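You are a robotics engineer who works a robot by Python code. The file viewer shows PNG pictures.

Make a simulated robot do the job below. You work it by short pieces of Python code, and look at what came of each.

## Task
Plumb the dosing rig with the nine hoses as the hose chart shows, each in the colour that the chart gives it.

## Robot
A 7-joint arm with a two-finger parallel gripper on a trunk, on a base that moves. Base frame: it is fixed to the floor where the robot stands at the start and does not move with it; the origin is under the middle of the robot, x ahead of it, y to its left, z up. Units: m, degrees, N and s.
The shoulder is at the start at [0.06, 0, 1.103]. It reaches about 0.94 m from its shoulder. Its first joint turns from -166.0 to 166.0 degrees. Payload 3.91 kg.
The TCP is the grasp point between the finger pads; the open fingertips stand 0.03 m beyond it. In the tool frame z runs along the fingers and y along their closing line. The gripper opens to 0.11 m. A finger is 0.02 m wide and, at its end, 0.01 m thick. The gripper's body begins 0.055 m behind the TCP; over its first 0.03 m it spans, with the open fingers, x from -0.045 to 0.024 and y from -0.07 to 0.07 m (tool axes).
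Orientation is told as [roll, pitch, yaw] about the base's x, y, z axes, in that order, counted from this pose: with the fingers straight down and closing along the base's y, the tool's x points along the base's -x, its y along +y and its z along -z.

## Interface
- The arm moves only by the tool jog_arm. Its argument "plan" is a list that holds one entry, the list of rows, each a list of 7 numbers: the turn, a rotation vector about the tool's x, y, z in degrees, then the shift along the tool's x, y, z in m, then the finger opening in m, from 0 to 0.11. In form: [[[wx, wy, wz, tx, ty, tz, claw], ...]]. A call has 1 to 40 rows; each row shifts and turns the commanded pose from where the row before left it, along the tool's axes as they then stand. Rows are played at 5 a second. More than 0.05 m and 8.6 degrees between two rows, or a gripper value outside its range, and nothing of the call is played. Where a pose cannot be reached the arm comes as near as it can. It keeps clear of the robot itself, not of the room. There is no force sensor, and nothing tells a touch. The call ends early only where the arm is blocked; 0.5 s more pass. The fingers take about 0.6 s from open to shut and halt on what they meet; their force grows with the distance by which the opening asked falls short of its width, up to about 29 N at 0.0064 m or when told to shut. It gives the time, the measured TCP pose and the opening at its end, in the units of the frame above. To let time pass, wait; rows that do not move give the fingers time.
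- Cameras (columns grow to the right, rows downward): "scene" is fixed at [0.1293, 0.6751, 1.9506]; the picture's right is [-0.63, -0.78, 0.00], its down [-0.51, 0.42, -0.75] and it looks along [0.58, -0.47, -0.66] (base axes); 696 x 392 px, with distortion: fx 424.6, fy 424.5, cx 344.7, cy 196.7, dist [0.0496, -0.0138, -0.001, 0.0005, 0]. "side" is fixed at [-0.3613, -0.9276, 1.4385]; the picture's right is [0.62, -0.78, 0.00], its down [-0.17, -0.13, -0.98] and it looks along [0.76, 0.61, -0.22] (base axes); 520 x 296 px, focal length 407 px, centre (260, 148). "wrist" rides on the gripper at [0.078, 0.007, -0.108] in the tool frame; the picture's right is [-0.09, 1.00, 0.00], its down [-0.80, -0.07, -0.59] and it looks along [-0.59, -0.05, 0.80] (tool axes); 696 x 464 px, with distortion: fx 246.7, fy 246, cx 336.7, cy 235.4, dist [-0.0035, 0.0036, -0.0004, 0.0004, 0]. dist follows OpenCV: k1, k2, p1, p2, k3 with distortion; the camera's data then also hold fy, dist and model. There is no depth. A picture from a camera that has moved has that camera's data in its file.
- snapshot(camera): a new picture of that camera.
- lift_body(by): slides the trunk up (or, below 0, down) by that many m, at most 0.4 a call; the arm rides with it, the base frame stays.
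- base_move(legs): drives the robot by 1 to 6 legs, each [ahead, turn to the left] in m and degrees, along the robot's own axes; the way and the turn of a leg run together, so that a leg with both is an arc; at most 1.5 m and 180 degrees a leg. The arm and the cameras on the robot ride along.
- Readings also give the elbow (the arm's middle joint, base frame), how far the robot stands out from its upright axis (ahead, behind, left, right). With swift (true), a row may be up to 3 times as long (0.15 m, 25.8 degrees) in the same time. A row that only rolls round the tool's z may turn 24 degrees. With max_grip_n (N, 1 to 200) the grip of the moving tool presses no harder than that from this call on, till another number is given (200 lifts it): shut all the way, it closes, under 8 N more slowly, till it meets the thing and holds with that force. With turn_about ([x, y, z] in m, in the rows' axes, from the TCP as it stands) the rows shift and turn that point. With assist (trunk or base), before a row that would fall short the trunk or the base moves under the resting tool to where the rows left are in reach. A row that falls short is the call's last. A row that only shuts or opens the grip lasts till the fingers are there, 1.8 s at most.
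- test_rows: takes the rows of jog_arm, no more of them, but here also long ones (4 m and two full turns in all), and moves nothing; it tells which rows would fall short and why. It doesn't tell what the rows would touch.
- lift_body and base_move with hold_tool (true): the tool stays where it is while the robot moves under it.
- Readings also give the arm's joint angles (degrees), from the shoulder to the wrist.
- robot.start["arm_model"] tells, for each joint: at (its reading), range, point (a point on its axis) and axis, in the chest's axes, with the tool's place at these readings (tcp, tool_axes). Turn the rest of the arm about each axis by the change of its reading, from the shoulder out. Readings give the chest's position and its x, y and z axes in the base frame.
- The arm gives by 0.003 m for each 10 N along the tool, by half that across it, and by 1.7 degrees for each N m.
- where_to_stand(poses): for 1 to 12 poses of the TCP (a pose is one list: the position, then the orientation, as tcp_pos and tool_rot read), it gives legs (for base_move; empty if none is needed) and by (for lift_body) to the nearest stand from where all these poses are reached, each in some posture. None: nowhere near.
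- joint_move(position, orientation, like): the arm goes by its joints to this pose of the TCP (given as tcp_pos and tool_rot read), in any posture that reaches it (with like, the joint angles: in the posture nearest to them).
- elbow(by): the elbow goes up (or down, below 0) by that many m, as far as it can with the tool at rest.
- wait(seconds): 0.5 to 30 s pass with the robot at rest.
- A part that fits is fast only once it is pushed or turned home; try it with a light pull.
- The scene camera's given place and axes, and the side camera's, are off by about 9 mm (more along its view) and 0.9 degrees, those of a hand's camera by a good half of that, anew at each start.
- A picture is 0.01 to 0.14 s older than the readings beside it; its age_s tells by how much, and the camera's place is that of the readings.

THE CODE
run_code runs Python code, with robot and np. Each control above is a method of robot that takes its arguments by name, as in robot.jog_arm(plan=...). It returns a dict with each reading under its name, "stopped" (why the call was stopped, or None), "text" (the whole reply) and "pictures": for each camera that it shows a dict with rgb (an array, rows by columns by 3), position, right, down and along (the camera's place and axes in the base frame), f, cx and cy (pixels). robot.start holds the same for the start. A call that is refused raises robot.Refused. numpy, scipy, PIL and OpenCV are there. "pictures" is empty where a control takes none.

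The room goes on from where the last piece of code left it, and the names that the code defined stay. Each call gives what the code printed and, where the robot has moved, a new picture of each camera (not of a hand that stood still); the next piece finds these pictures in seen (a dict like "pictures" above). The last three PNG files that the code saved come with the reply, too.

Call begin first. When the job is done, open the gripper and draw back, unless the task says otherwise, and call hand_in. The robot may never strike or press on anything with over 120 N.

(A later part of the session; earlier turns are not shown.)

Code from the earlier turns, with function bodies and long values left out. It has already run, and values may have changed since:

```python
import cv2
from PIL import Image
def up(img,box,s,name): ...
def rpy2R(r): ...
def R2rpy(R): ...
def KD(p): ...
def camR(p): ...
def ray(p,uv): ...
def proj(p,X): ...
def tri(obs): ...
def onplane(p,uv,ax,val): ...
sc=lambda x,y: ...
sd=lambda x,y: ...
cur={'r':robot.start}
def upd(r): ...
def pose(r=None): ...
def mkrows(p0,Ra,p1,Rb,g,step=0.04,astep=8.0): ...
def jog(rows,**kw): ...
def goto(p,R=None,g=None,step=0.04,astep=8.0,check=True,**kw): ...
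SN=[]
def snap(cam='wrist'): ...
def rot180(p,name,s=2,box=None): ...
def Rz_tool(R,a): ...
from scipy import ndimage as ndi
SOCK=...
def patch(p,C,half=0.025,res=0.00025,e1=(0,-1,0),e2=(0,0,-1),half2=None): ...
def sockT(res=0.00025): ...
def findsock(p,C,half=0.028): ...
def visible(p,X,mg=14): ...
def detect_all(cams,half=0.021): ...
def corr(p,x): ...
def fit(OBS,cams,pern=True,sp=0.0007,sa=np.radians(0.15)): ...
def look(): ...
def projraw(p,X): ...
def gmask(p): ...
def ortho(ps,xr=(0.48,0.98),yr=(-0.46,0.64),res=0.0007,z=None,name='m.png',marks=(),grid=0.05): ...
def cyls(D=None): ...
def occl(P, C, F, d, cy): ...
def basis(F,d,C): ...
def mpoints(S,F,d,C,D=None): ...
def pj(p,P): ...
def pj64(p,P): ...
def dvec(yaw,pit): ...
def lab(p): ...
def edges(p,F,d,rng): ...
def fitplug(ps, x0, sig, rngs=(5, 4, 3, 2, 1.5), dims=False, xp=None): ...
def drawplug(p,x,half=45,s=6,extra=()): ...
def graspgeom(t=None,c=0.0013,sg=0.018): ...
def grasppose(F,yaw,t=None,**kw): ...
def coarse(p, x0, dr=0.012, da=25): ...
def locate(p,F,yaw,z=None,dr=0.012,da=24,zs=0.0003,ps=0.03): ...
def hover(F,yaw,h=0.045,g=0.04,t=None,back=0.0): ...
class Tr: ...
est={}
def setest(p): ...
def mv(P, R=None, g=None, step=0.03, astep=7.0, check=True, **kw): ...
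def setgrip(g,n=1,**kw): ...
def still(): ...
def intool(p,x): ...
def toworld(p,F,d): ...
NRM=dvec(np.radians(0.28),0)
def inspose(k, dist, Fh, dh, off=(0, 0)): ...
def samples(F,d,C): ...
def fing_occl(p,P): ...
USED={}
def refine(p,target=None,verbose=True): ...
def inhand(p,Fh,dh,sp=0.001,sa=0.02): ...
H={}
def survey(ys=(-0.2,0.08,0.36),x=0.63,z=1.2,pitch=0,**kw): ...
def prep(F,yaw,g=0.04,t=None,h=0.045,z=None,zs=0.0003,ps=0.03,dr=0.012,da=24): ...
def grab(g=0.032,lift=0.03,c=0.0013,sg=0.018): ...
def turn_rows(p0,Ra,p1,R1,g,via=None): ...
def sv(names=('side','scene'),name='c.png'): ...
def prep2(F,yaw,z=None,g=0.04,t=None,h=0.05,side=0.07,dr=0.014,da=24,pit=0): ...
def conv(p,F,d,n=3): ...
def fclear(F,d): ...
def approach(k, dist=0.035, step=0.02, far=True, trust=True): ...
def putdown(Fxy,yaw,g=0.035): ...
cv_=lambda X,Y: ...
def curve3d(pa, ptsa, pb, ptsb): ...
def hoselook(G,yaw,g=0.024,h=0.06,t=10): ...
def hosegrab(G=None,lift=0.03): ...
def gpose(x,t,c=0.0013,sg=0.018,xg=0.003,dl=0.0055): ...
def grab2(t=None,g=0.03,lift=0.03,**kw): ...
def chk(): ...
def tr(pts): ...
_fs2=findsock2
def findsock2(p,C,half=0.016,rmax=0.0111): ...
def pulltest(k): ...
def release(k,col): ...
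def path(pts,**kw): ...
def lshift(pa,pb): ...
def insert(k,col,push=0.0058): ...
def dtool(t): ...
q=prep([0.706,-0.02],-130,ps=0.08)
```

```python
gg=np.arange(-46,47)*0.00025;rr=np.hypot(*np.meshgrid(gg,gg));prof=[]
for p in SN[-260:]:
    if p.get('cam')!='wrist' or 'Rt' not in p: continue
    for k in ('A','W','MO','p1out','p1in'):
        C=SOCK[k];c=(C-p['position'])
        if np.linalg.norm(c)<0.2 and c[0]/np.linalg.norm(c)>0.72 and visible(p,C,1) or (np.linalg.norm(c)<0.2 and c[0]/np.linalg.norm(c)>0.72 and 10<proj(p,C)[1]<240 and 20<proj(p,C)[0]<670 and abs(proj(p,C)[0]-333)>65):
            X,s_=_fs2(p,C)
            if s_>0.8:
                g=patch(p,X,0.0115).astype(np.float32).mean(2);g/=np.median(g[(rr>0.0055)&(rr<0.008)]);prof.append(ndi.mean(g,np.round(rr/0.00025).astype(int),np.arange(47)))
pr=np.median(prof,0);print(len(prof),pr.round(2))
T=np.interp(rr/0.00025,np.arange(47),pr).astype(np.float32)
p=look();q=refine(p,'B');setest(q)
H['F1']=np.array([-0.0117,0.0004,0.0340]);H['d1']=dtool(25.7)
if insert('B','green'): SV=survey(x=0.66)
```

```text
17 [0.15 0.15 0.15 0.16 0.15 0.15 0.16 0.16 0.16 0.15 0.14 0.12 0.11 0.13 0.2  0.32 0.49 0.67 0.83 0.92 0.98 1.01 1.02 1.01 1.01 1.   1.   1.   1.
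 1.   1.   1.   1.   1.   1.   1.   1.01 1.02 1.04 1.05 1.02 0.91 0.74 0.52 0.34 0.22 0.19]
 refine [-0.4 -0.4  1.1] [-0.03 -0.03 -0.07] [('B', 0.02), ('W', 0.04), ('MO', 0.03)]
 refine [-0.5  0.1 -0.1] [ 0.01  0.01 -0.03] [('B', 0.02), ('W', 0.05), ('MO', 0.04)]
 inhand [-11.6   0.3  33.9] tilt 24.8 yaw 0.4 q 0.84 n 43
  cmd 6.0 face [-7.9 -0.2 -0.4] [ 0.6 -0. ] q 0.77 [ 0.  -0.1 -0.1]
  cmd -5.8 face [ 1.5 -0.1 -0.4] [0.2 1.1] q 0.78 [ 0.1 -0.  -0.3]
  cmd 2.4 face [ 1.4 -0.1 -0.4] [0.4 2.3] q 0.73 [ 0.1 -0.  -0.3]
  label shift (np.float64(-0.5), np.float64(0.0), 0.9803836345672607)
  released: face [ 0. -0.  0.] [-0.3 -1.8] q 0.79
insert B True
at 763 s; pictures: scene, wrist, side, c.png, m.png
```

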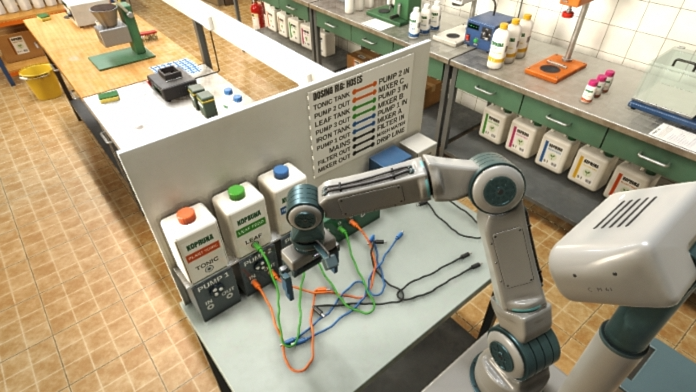

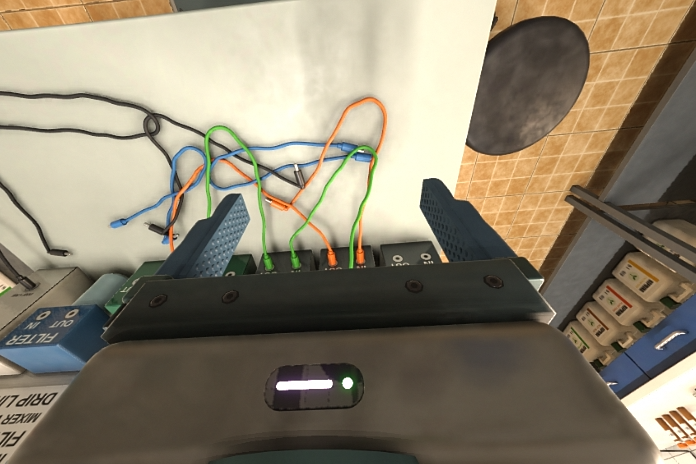

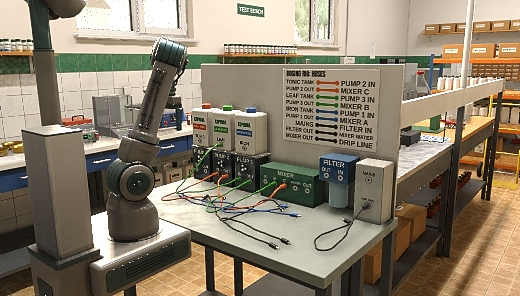

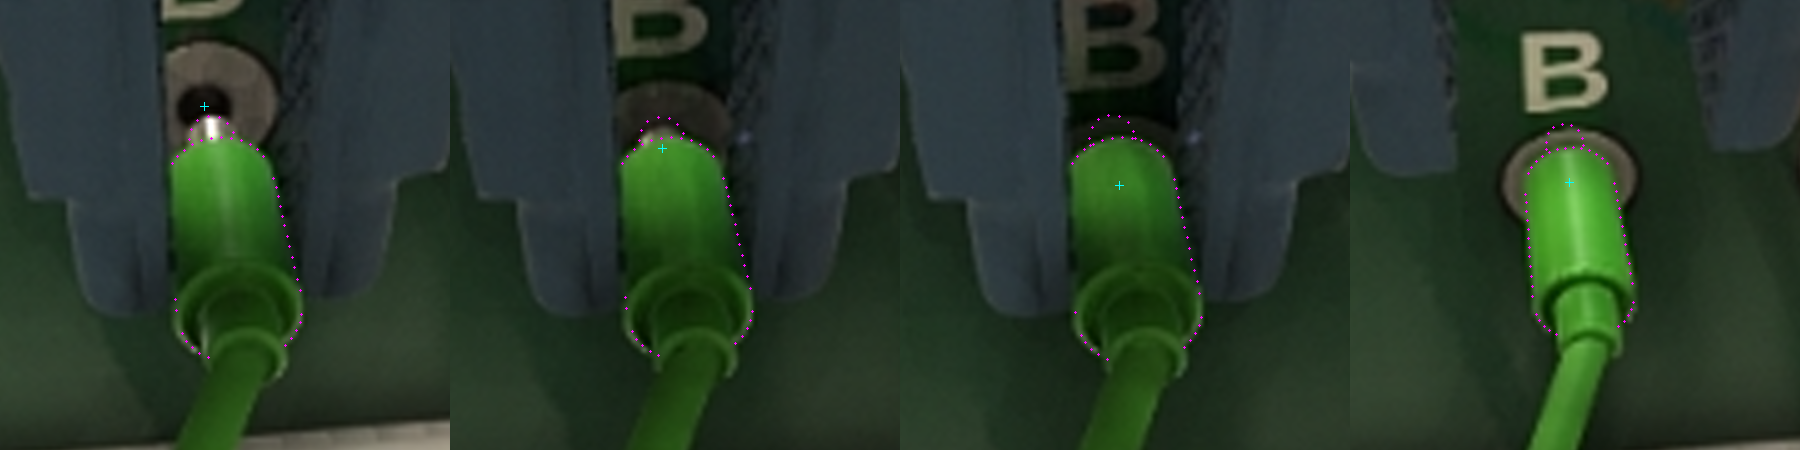

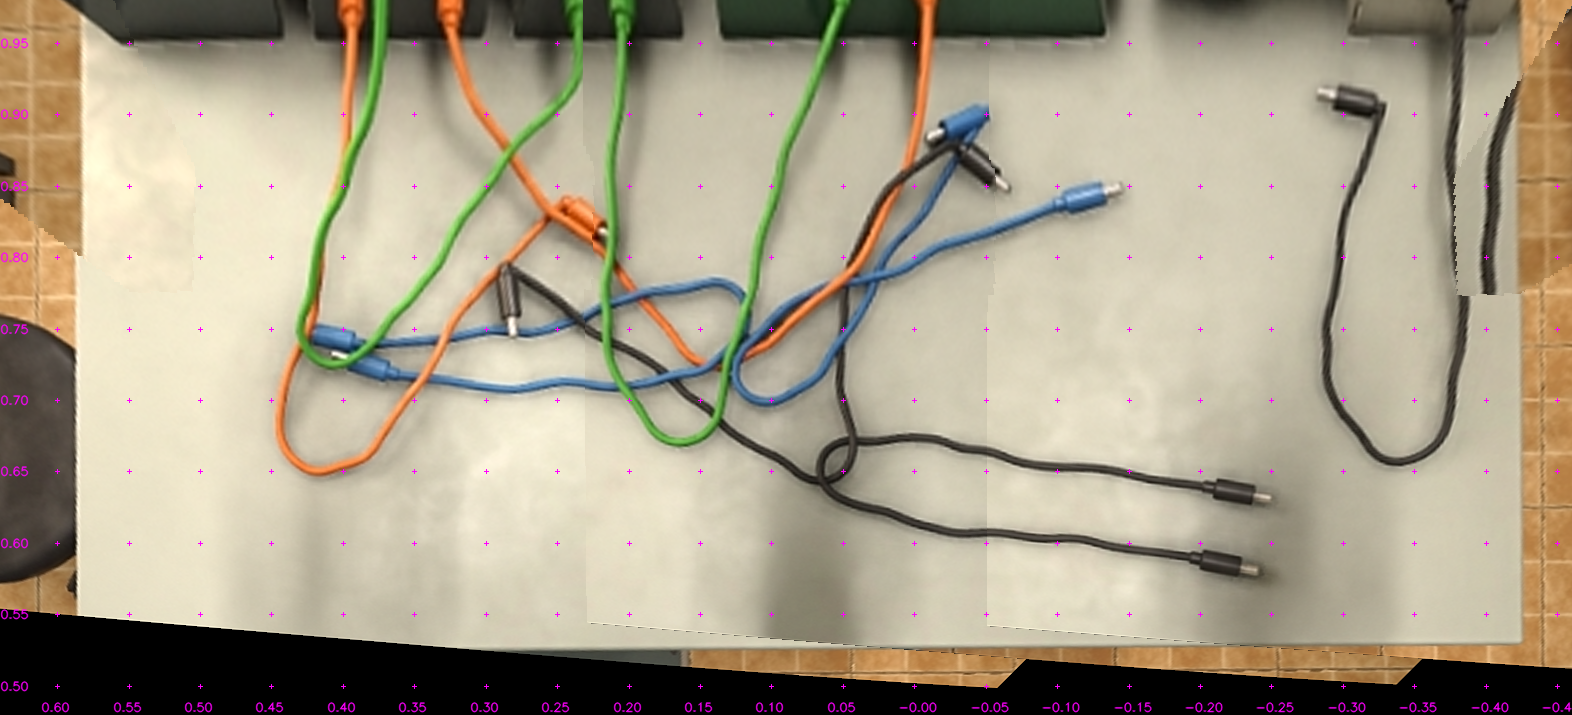

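```python
goto([0.68,0.28,1.08],[0,-10,45],g=0.024)
hoselook([0.709,0.275,0.865],90)
```

```text
at 768 s; pictures: scene, wrist, side, a.png
```

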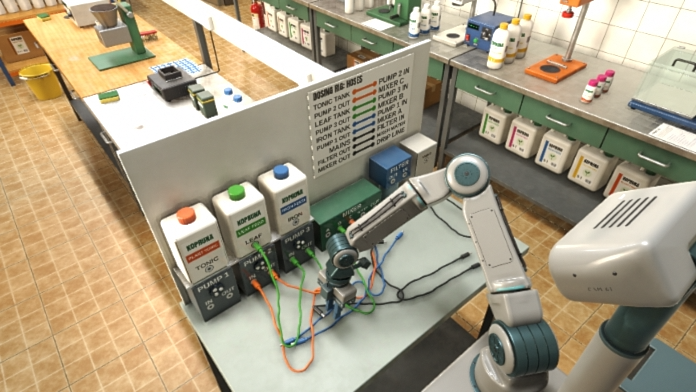

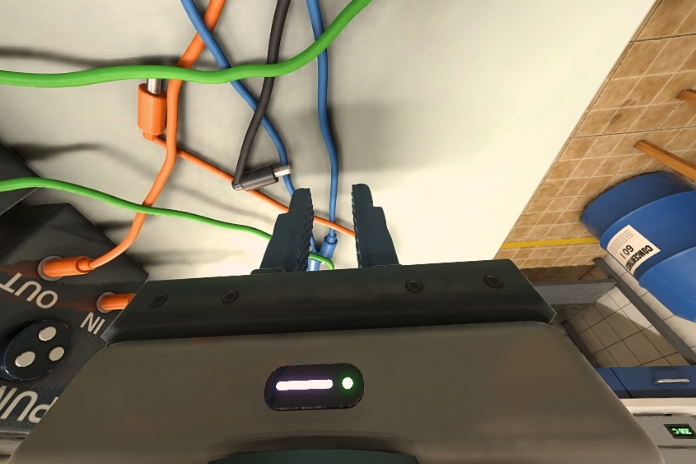

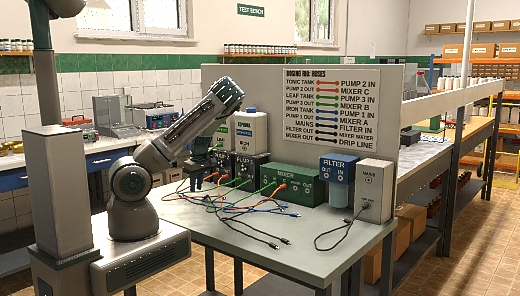

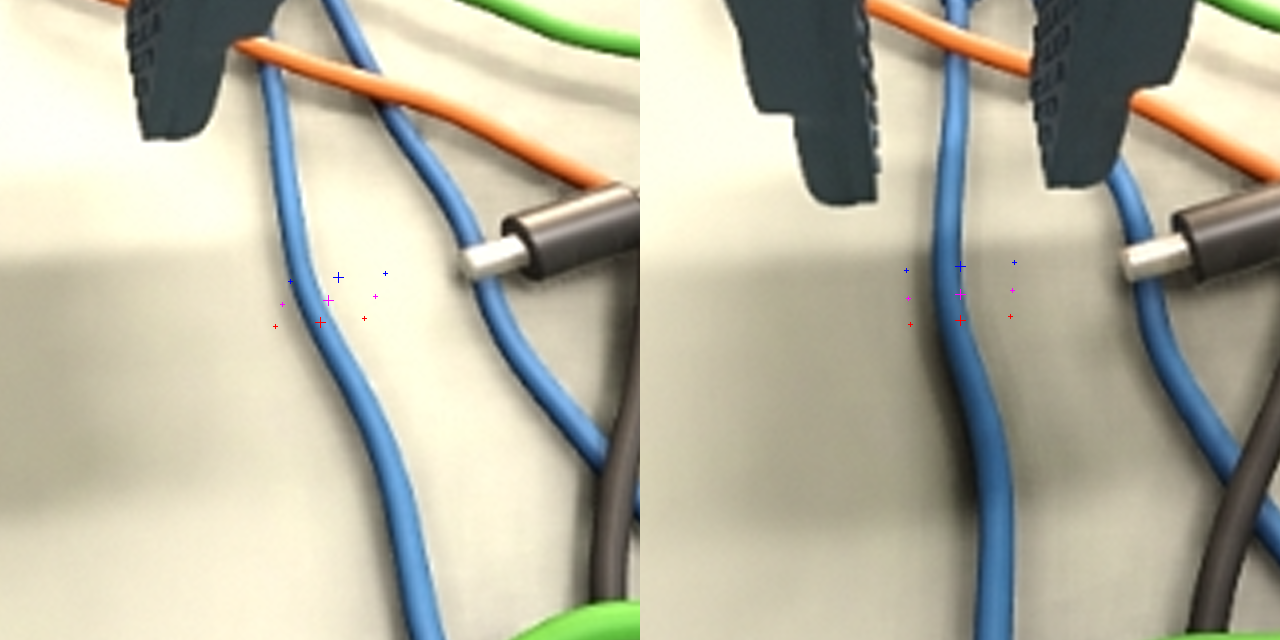

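```python
setgrip(0.018)
g=hosegrab(H['G']+0.001*H['Y']+[0,0.005,-0.001],lift=0.015)
if 0.003<g<0.007:
    path([([0.66,0.23,0.92],[0,-10,85]),([0.60,0.19,0.93],[0,-10,90])],step=0.01);sv(name='c.png')
```

```text
gap 0.0052
at 776 s; pictures: scene, wrist, side, c.png
```

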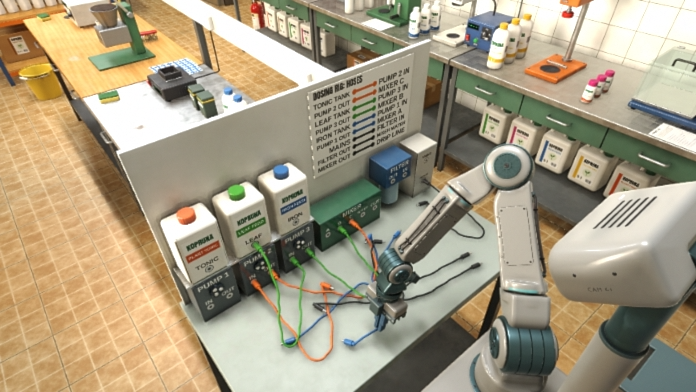

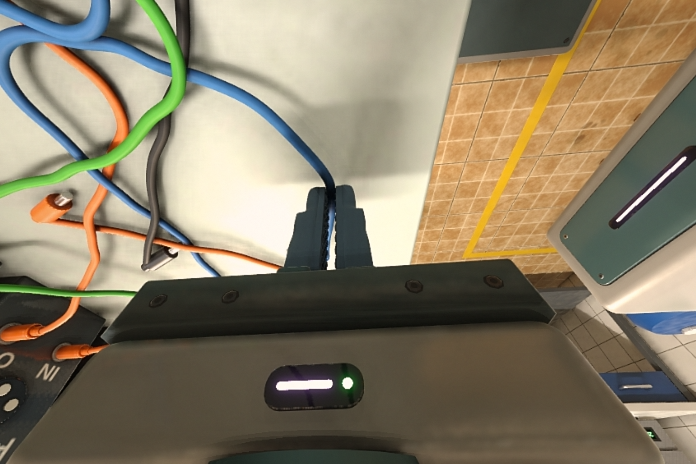

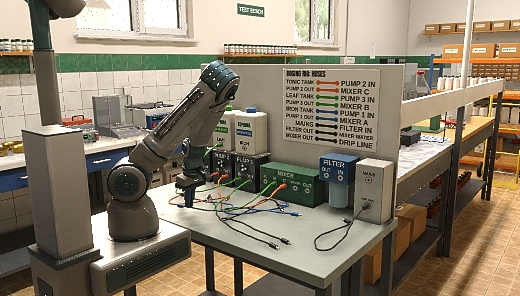

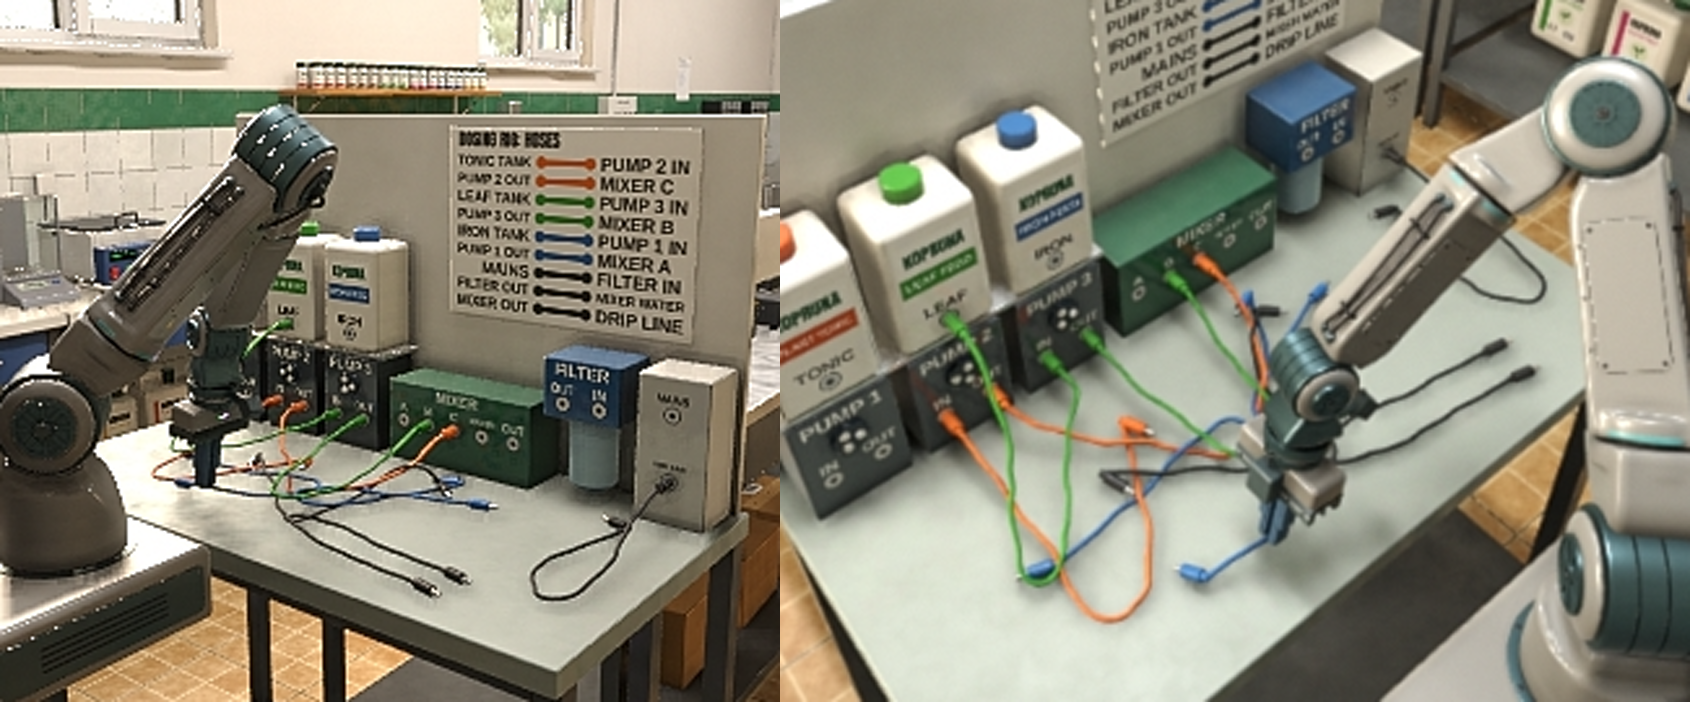

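```python
mv([0.595,0.18,0.896],step=0.01);setgrip(0.022);mv([0.61,0.19,0.99],step=0.02)
goto([0.66,0.27,1.03],[0,5,30],g=0.11);e=still()
ortho([e],xr=(0.5,0.85),yr=(0.0,0.55),res=0.0005);
```

```text
at 785 s; pictures: scene, wrist, side, m.png
```

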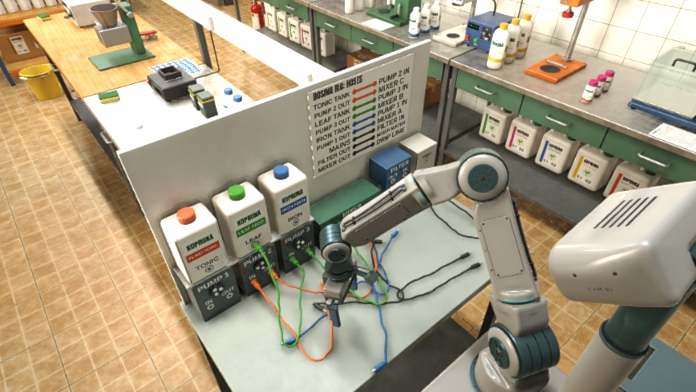

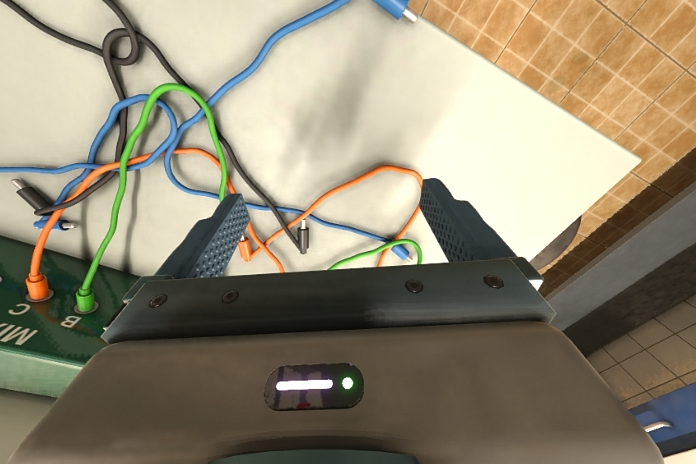

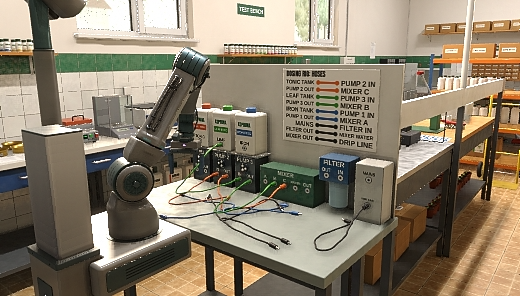

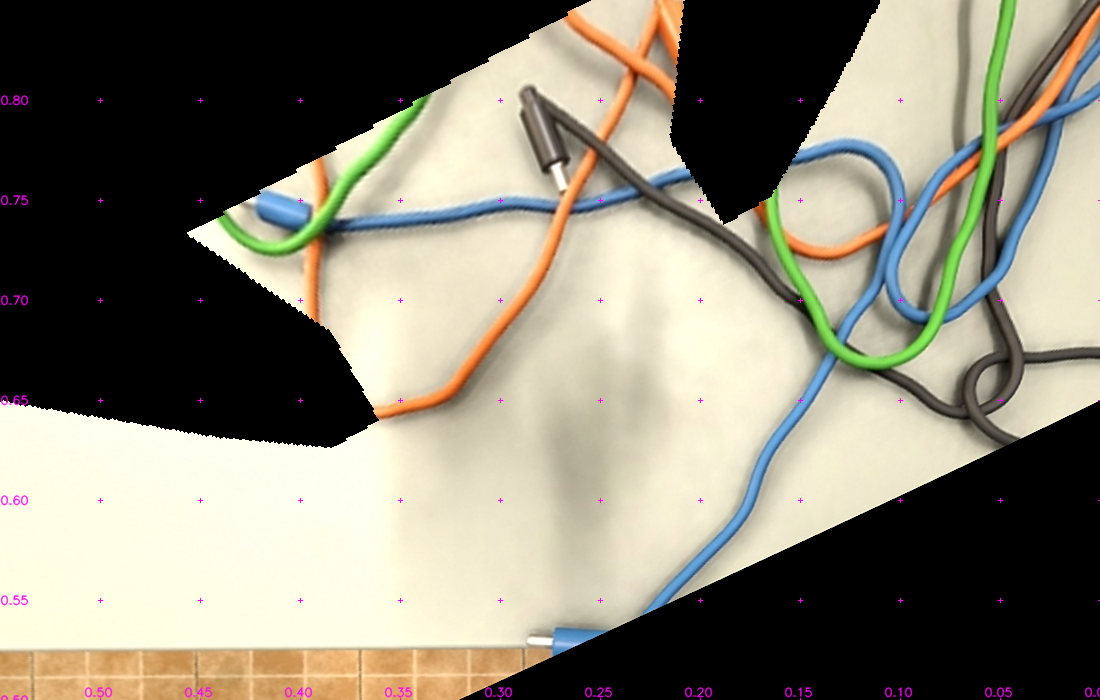

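```python
r=upd(robot.base_move(legs=[[-0.075,0]]));print(r['robot x, y, heading'],r['tcp_pos'])
q=prep([0.530,0.273],90,ps=0.08)
if q>0.6 and abs(np.degrees(H['x'][4]))<6 and grab():
    path([([0.58,0.25,1.0],[0,-30,100]),([0.64,0.24,1.14],[0,-35,100])],step=0.012);chk();sv(name='c.png')
```

```text
[0.1516, 0.0783, -0.2] [0.5848, 0.2688, 1.0296]
plug [0.5294 0.2729 0.8685] [87.0741  0.11  ] q 0.91 n 58 [45.3, 48.7, 69.5, 139.2, -56.8, 20.9, -23.7]
 before closing [-14.4  -0.6  35.9] [-0.8841  0.0036  0.4674] q 0.84
 inhand [-14.3   0.4  36. ] tilt 28.0 yaw 0.4 q 0.62 n 41
 gap 0.0137 0.0136
dev [-1.6 -2.1 -0.2] gap 0.0136
 inhand [-14.4   0.4  36. ] tilt 27.9 yaw 0.4 q 0.82 n 41
at 800 s; pictures: scene, wrist, side, a.png, b.png, c.png
```

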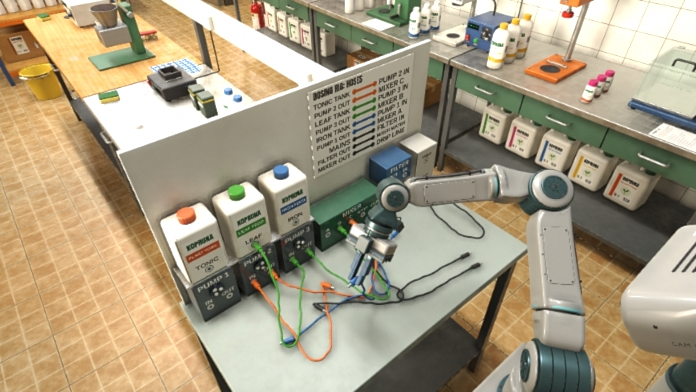

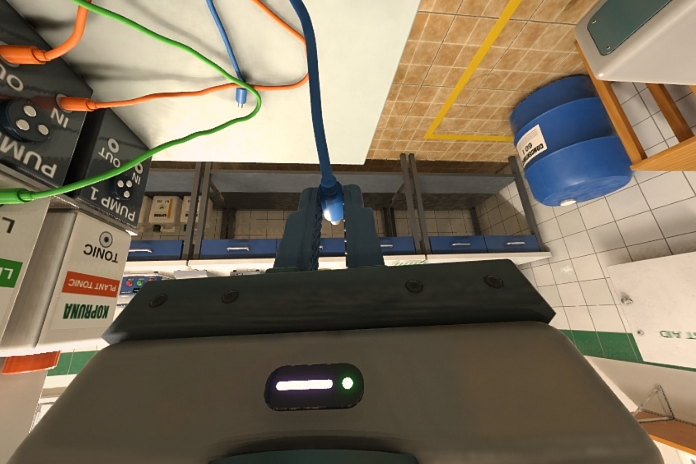

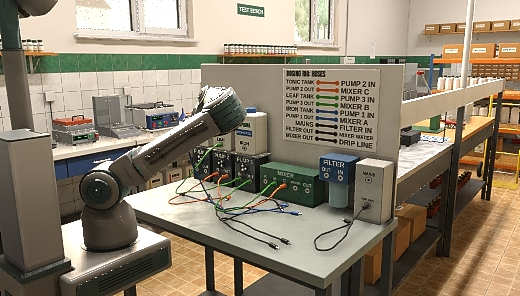

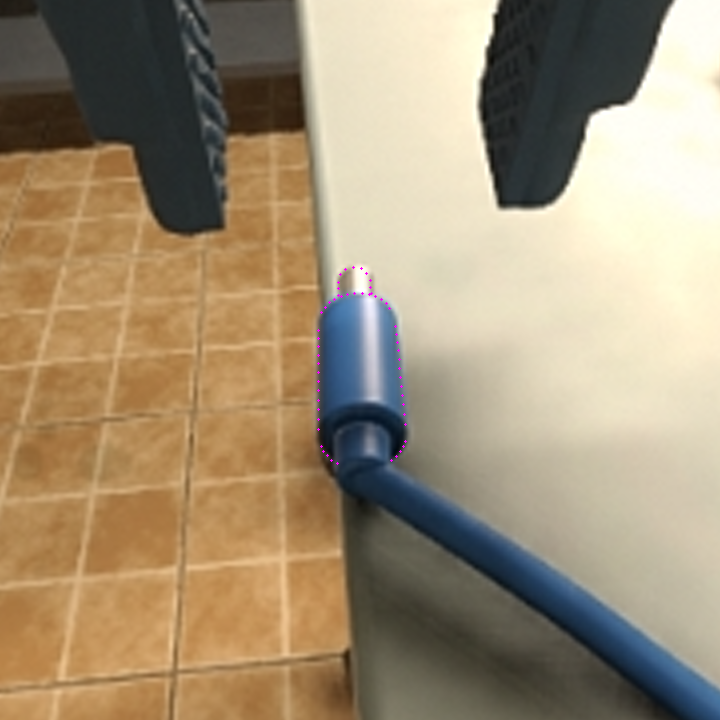

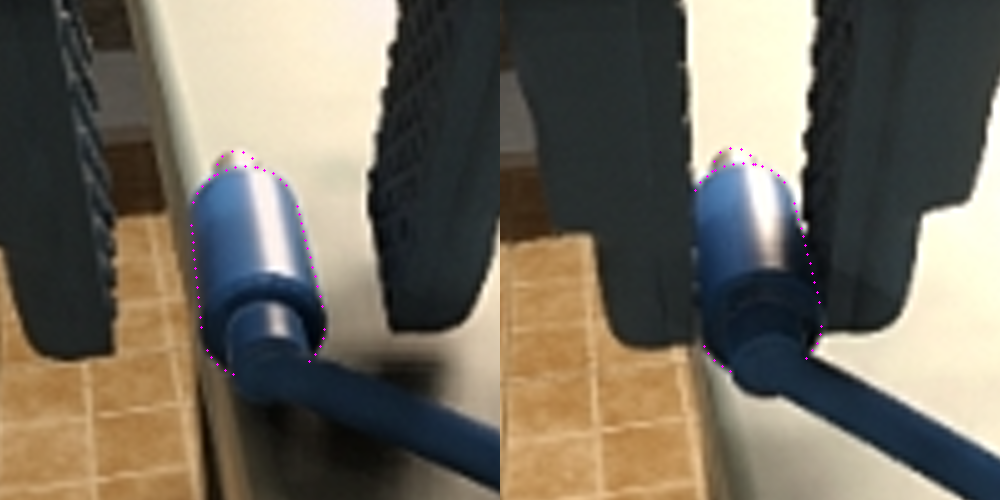

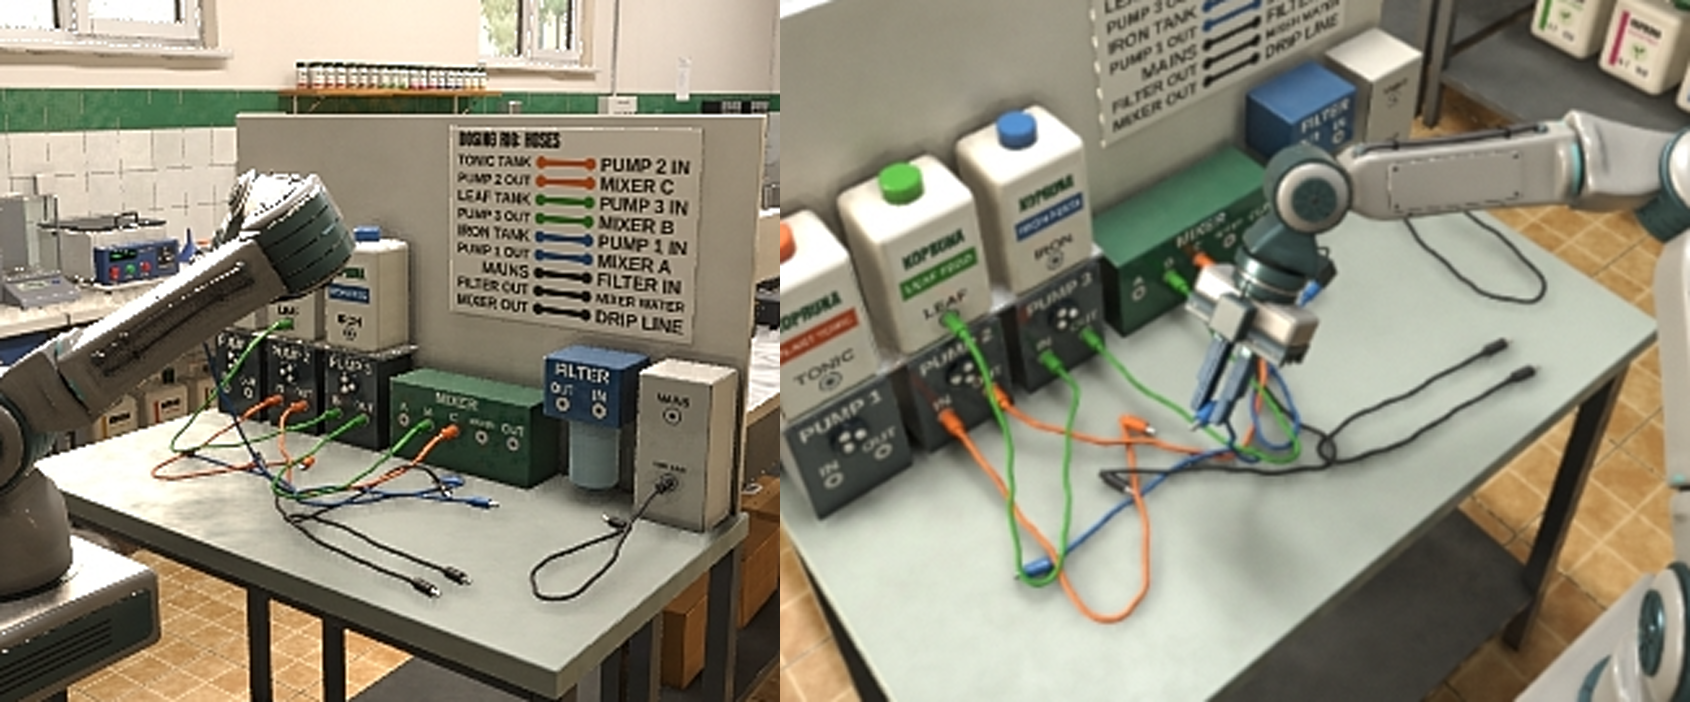

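```python
import inspect
print(H.keys())
sv()
```

```text
dict_keys(['p', 'x', 't', 'F0', 'd0', 'F', 'd', 'F1', 'd1', 'G', 'R', 'pa', 'pb', 'Y'])
at 801 s; pictures: c.png
```

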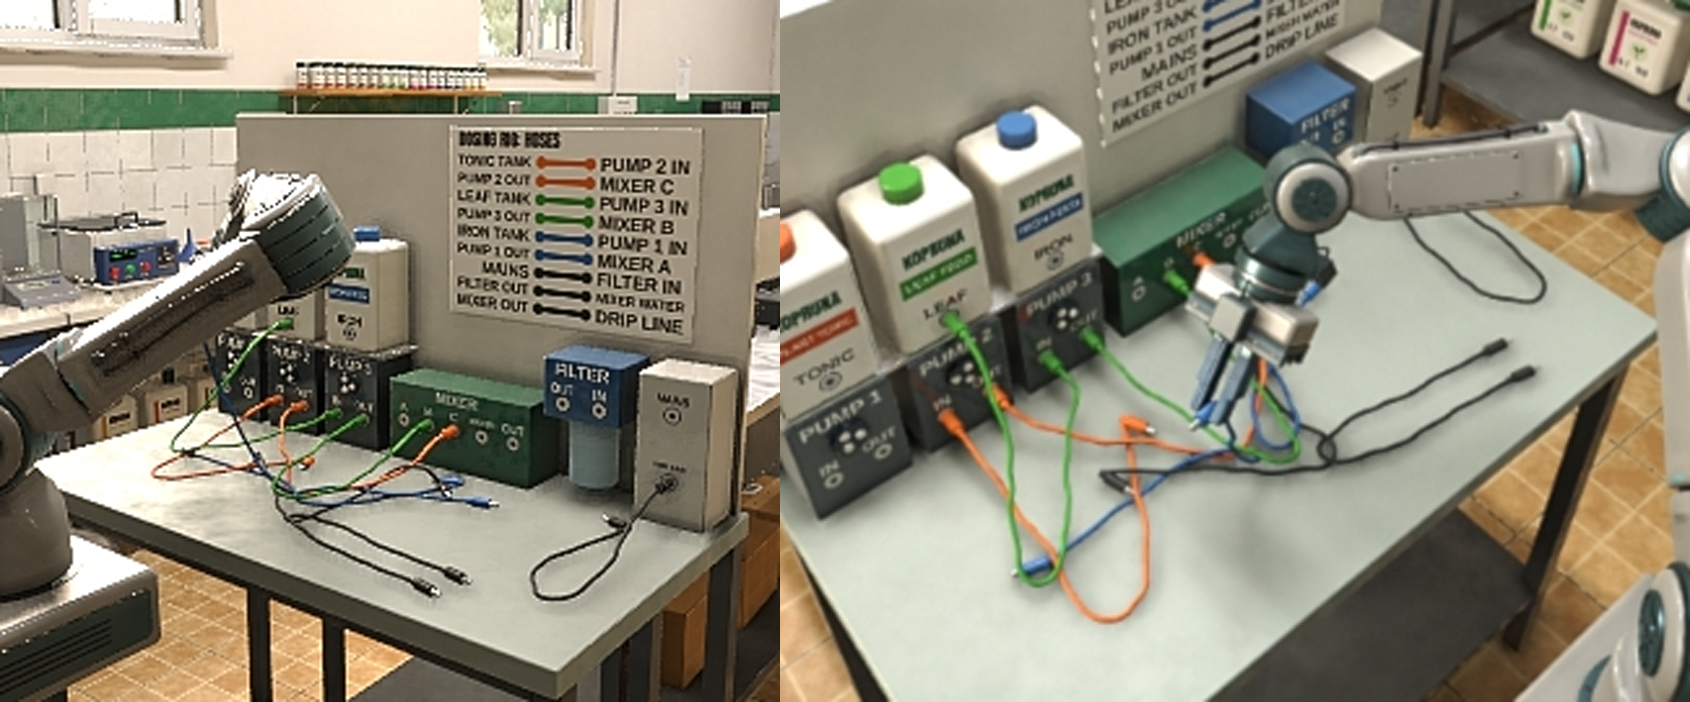

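```python
print(cur['r']['text'])
p=still();Image.fromarray(cv2.resize(p['rgb'],None,fx=2,fy=2,interpolation=cv2.INTER_CUBIC)).save('a.png')
```

```text
t: 799.8
tcp_pos: [0.6392, 0.238, 1.1389]
tool_rot: [-0.2, -35.2, 100.0]
finger_gap: 0.0136
joint angles: [52.0, 59.9, 98.3, 107.6, -33.1, 63.0, -49.3]
elbow: [0.4415, -0.1557, 1.2967]
trunk travel left (down, up): [-0.549, 0.061]
robot x, y, heading: [0.1516, 0.0783, -0.1]
stands out: [0.565, 0.25, 0.258, 0.313]
chest position: [0.1506, 0.0783, 1.1029]
chest axes: [[1.0, -0.0006, -0.0001], [0.0006, 1.0, 0.0], [0.0001, 0.0, 1.0]]
at 802 s; pictures: scene, wrist, side, a.png
```

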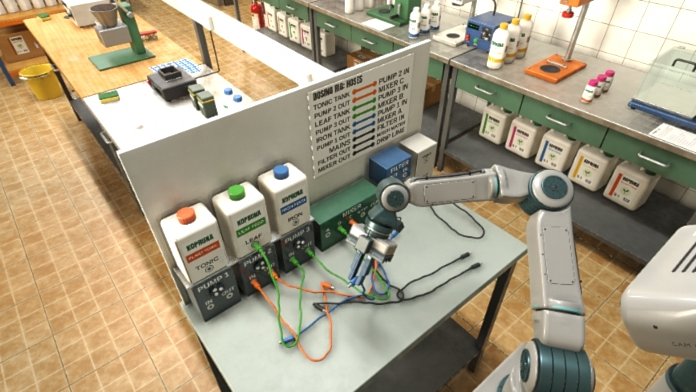

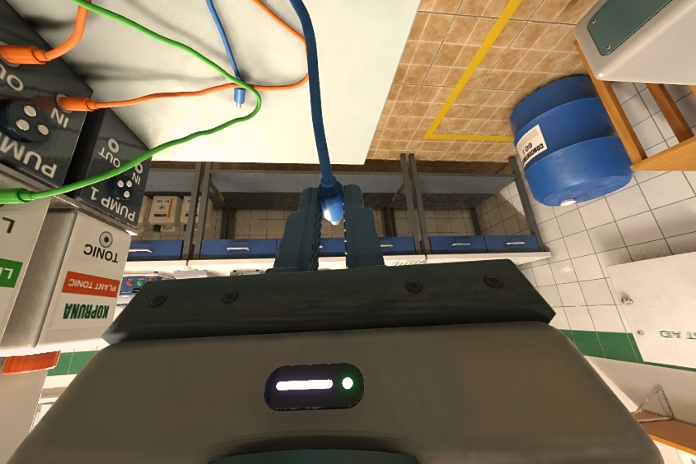

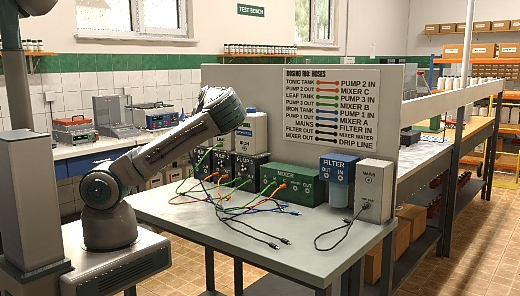

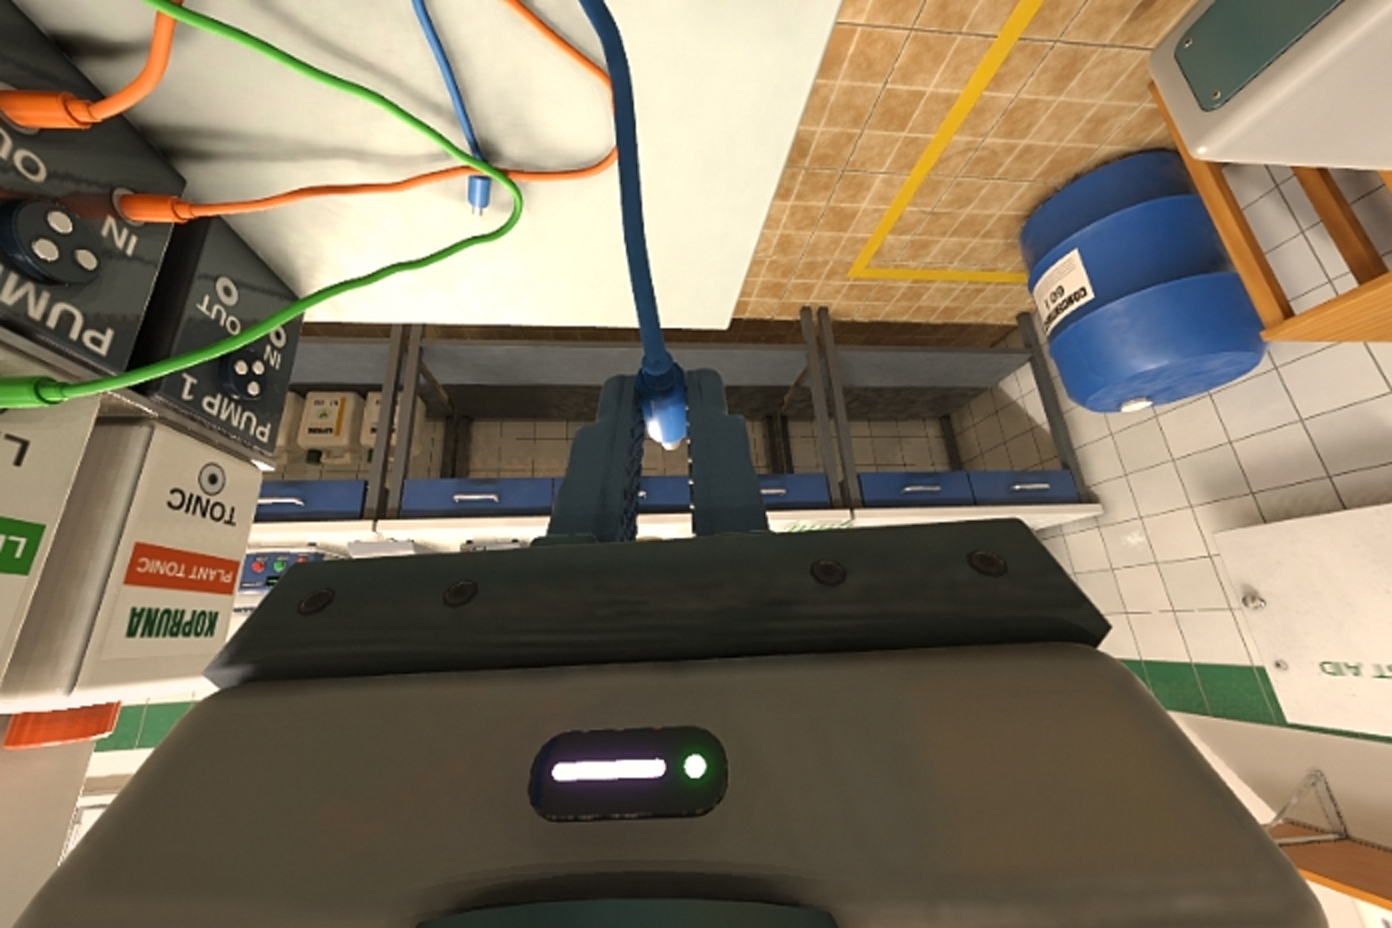

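```python
r=robot.elbow(by=0.15);print(r['text']);cur['r']=r
setest(still());print(est['P'])
path([([0.64,0.24,1.24],[0,-35,100])],step=0.02);chk();sv(name='a.png')
path([([0.65,0.22,1.33],[0,-35,90])],step=0.02);chk();sv(name='b.png')
```

```text
t: 803.4
tcp_pos: [0.6389, 0.2376, 1.139]
tool_rot: [-0.2, -35.2, 100.0]
finger_gap: 0.0136
joint angles: [42.8, 25.1, 61.2, 107.6, 15.9, 56.9, -93.1]
elbow: [0.3636, -0.0172, 1.4385]
trunk travel left (down, up): [-0.549, 0.061]
robot x, y, heading: [0.1516, 0.0783, -0.1]
stands out: [0.556, 0.25, 0.258, 0.258]
chest position: [0.1496, 0.0768, 1.1036]
chest axes: [[1.0, -0.0006, -0.0002], [0.0006, 1.0, 0.0002], [0.0002, -0.0002, 1.0]]
[0.6384 0.238  1.1398]
dev [ 0.9 -0.5 -1.2] gap 0.0136
 inhand [-14.6   0.3  36.2] tilt 27.7 yaw 0.3 q 0.74 n 41
dev [ 0.8  0.5 -1.9] gap 0.0136
 inhand [-14.7   0.3  36.3] tilt 28.3 yaw 0.3 q 0.72 n 41
at 808 s; pictures: scene, wrist, side, a.png, b.png
```

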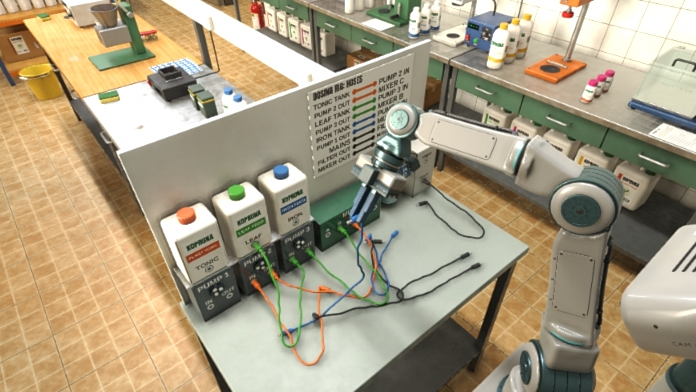

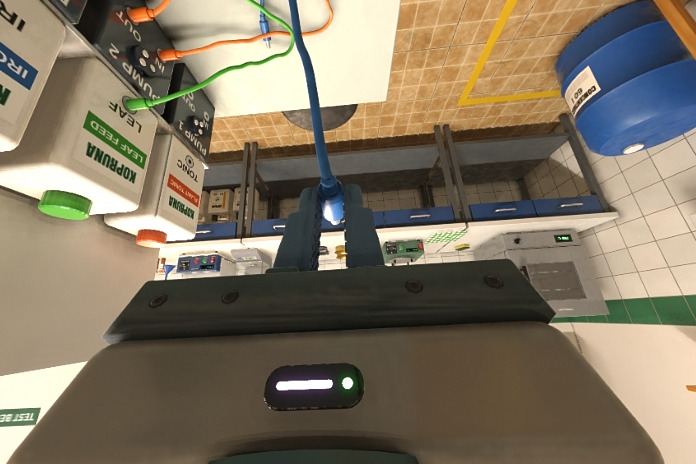

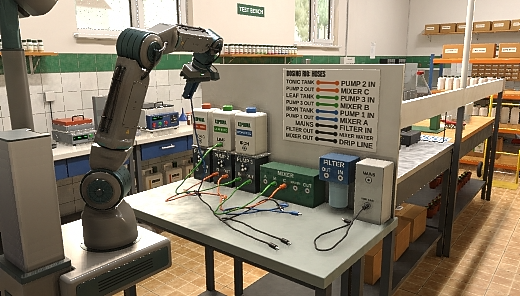

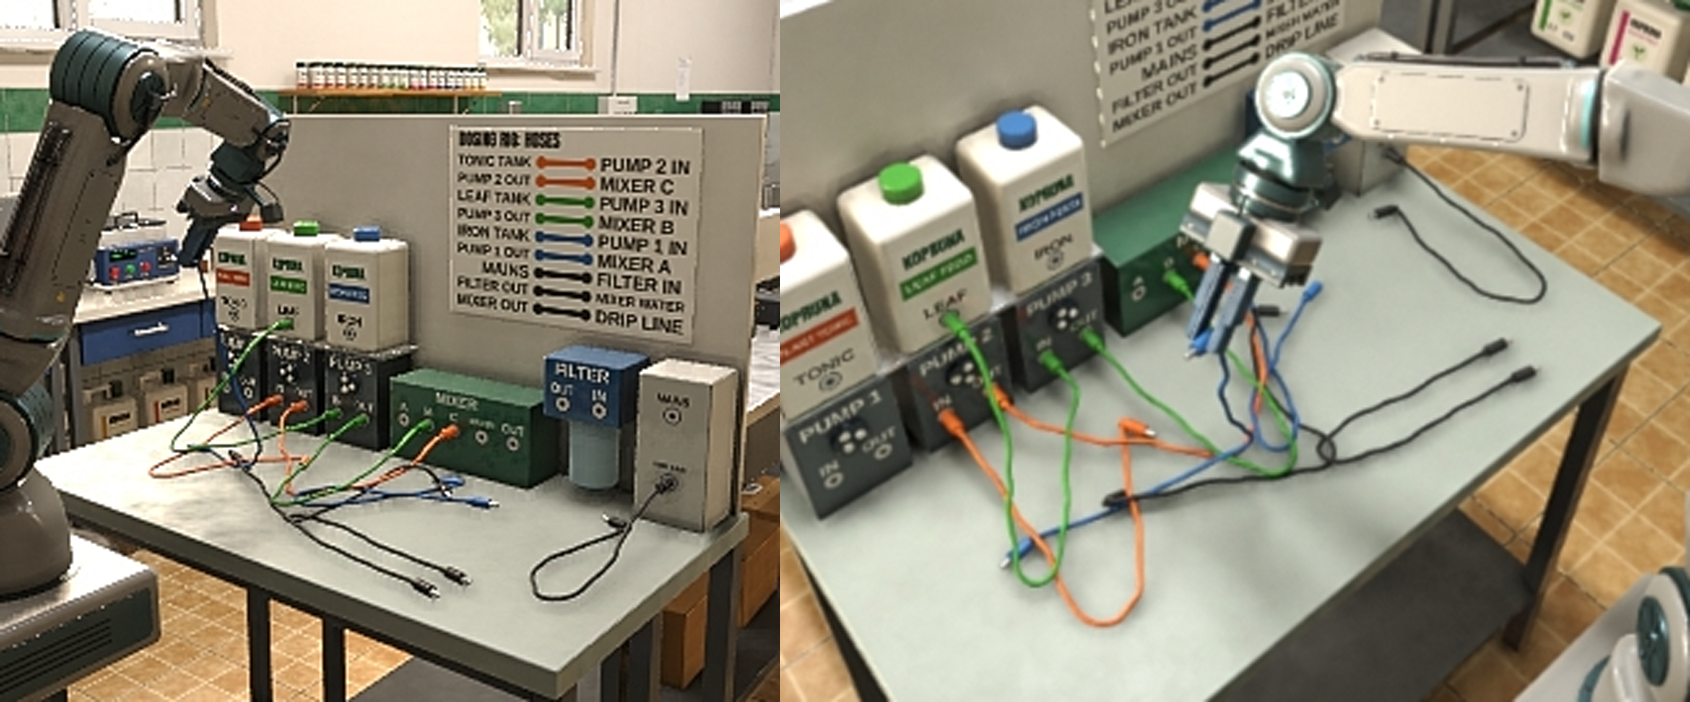

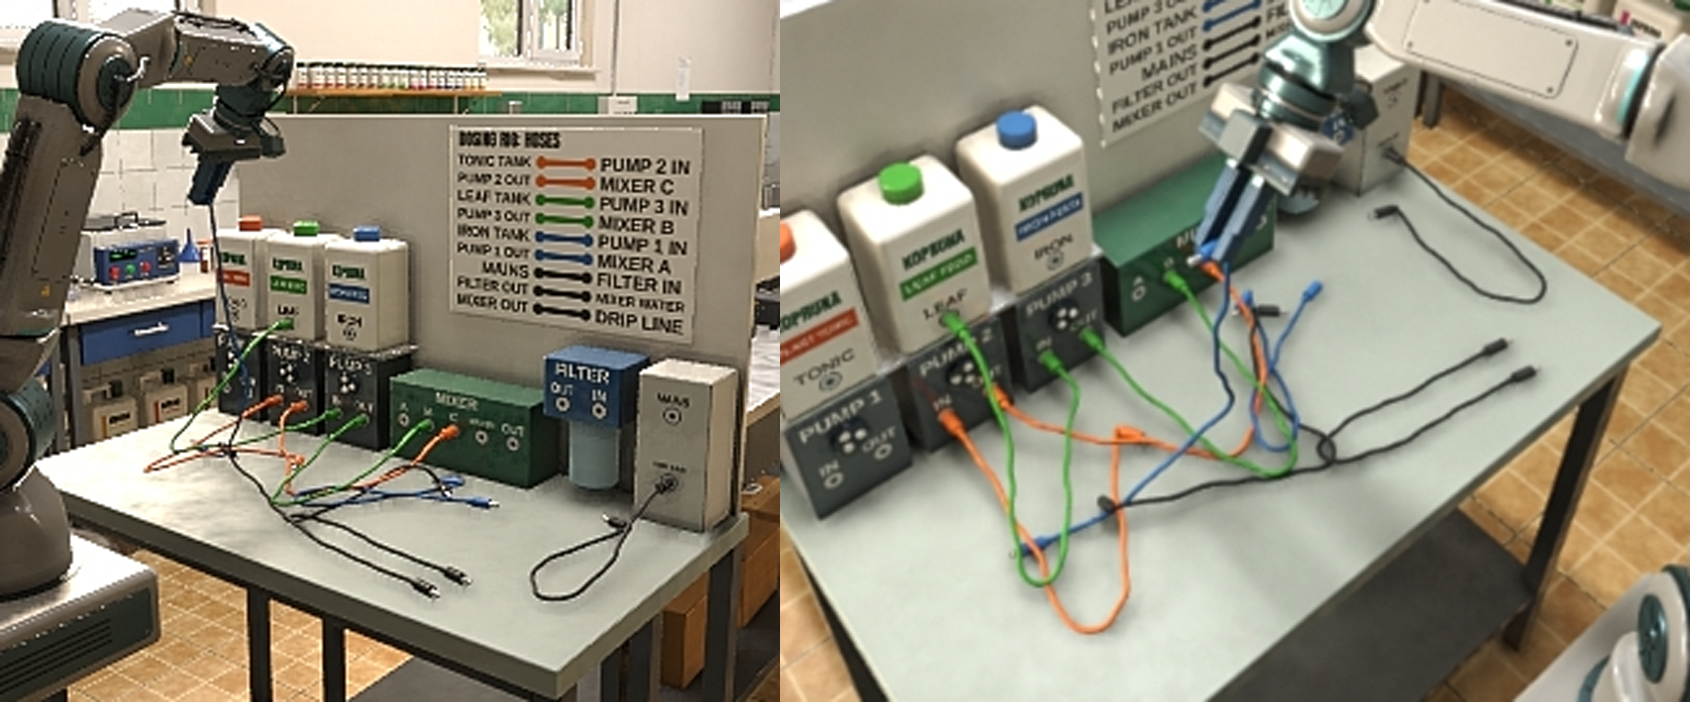

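```python
P,R=inspose('A',0.06,H['F'],H['d']);print(P)
P2,R2=inspose('A',-0.006,H['F'],H['d'])
pts=[([0.70,0.16,1.24],[0,-32,50]),([0.76,0.12,1.12],[0,-28,10]),([0.82,0.106,1.03],[0,-28,0])]
print(tr(pts+[(P,R),(P2,R2)]))
path(pts[:2],step=0.025);chk();sv(name='a.png')
```

```text
[0.8637 0.1055 0.9563]
every row is in reach
dev [ 1.3 -0.4 -1.2] gap 0.0136
 inhand [-14.5   0.4  36.3] tilt 28.3 yaw 0.4 q 0.77 n 41
at 812 s; pictures: scene, wrist, side, a.png
```

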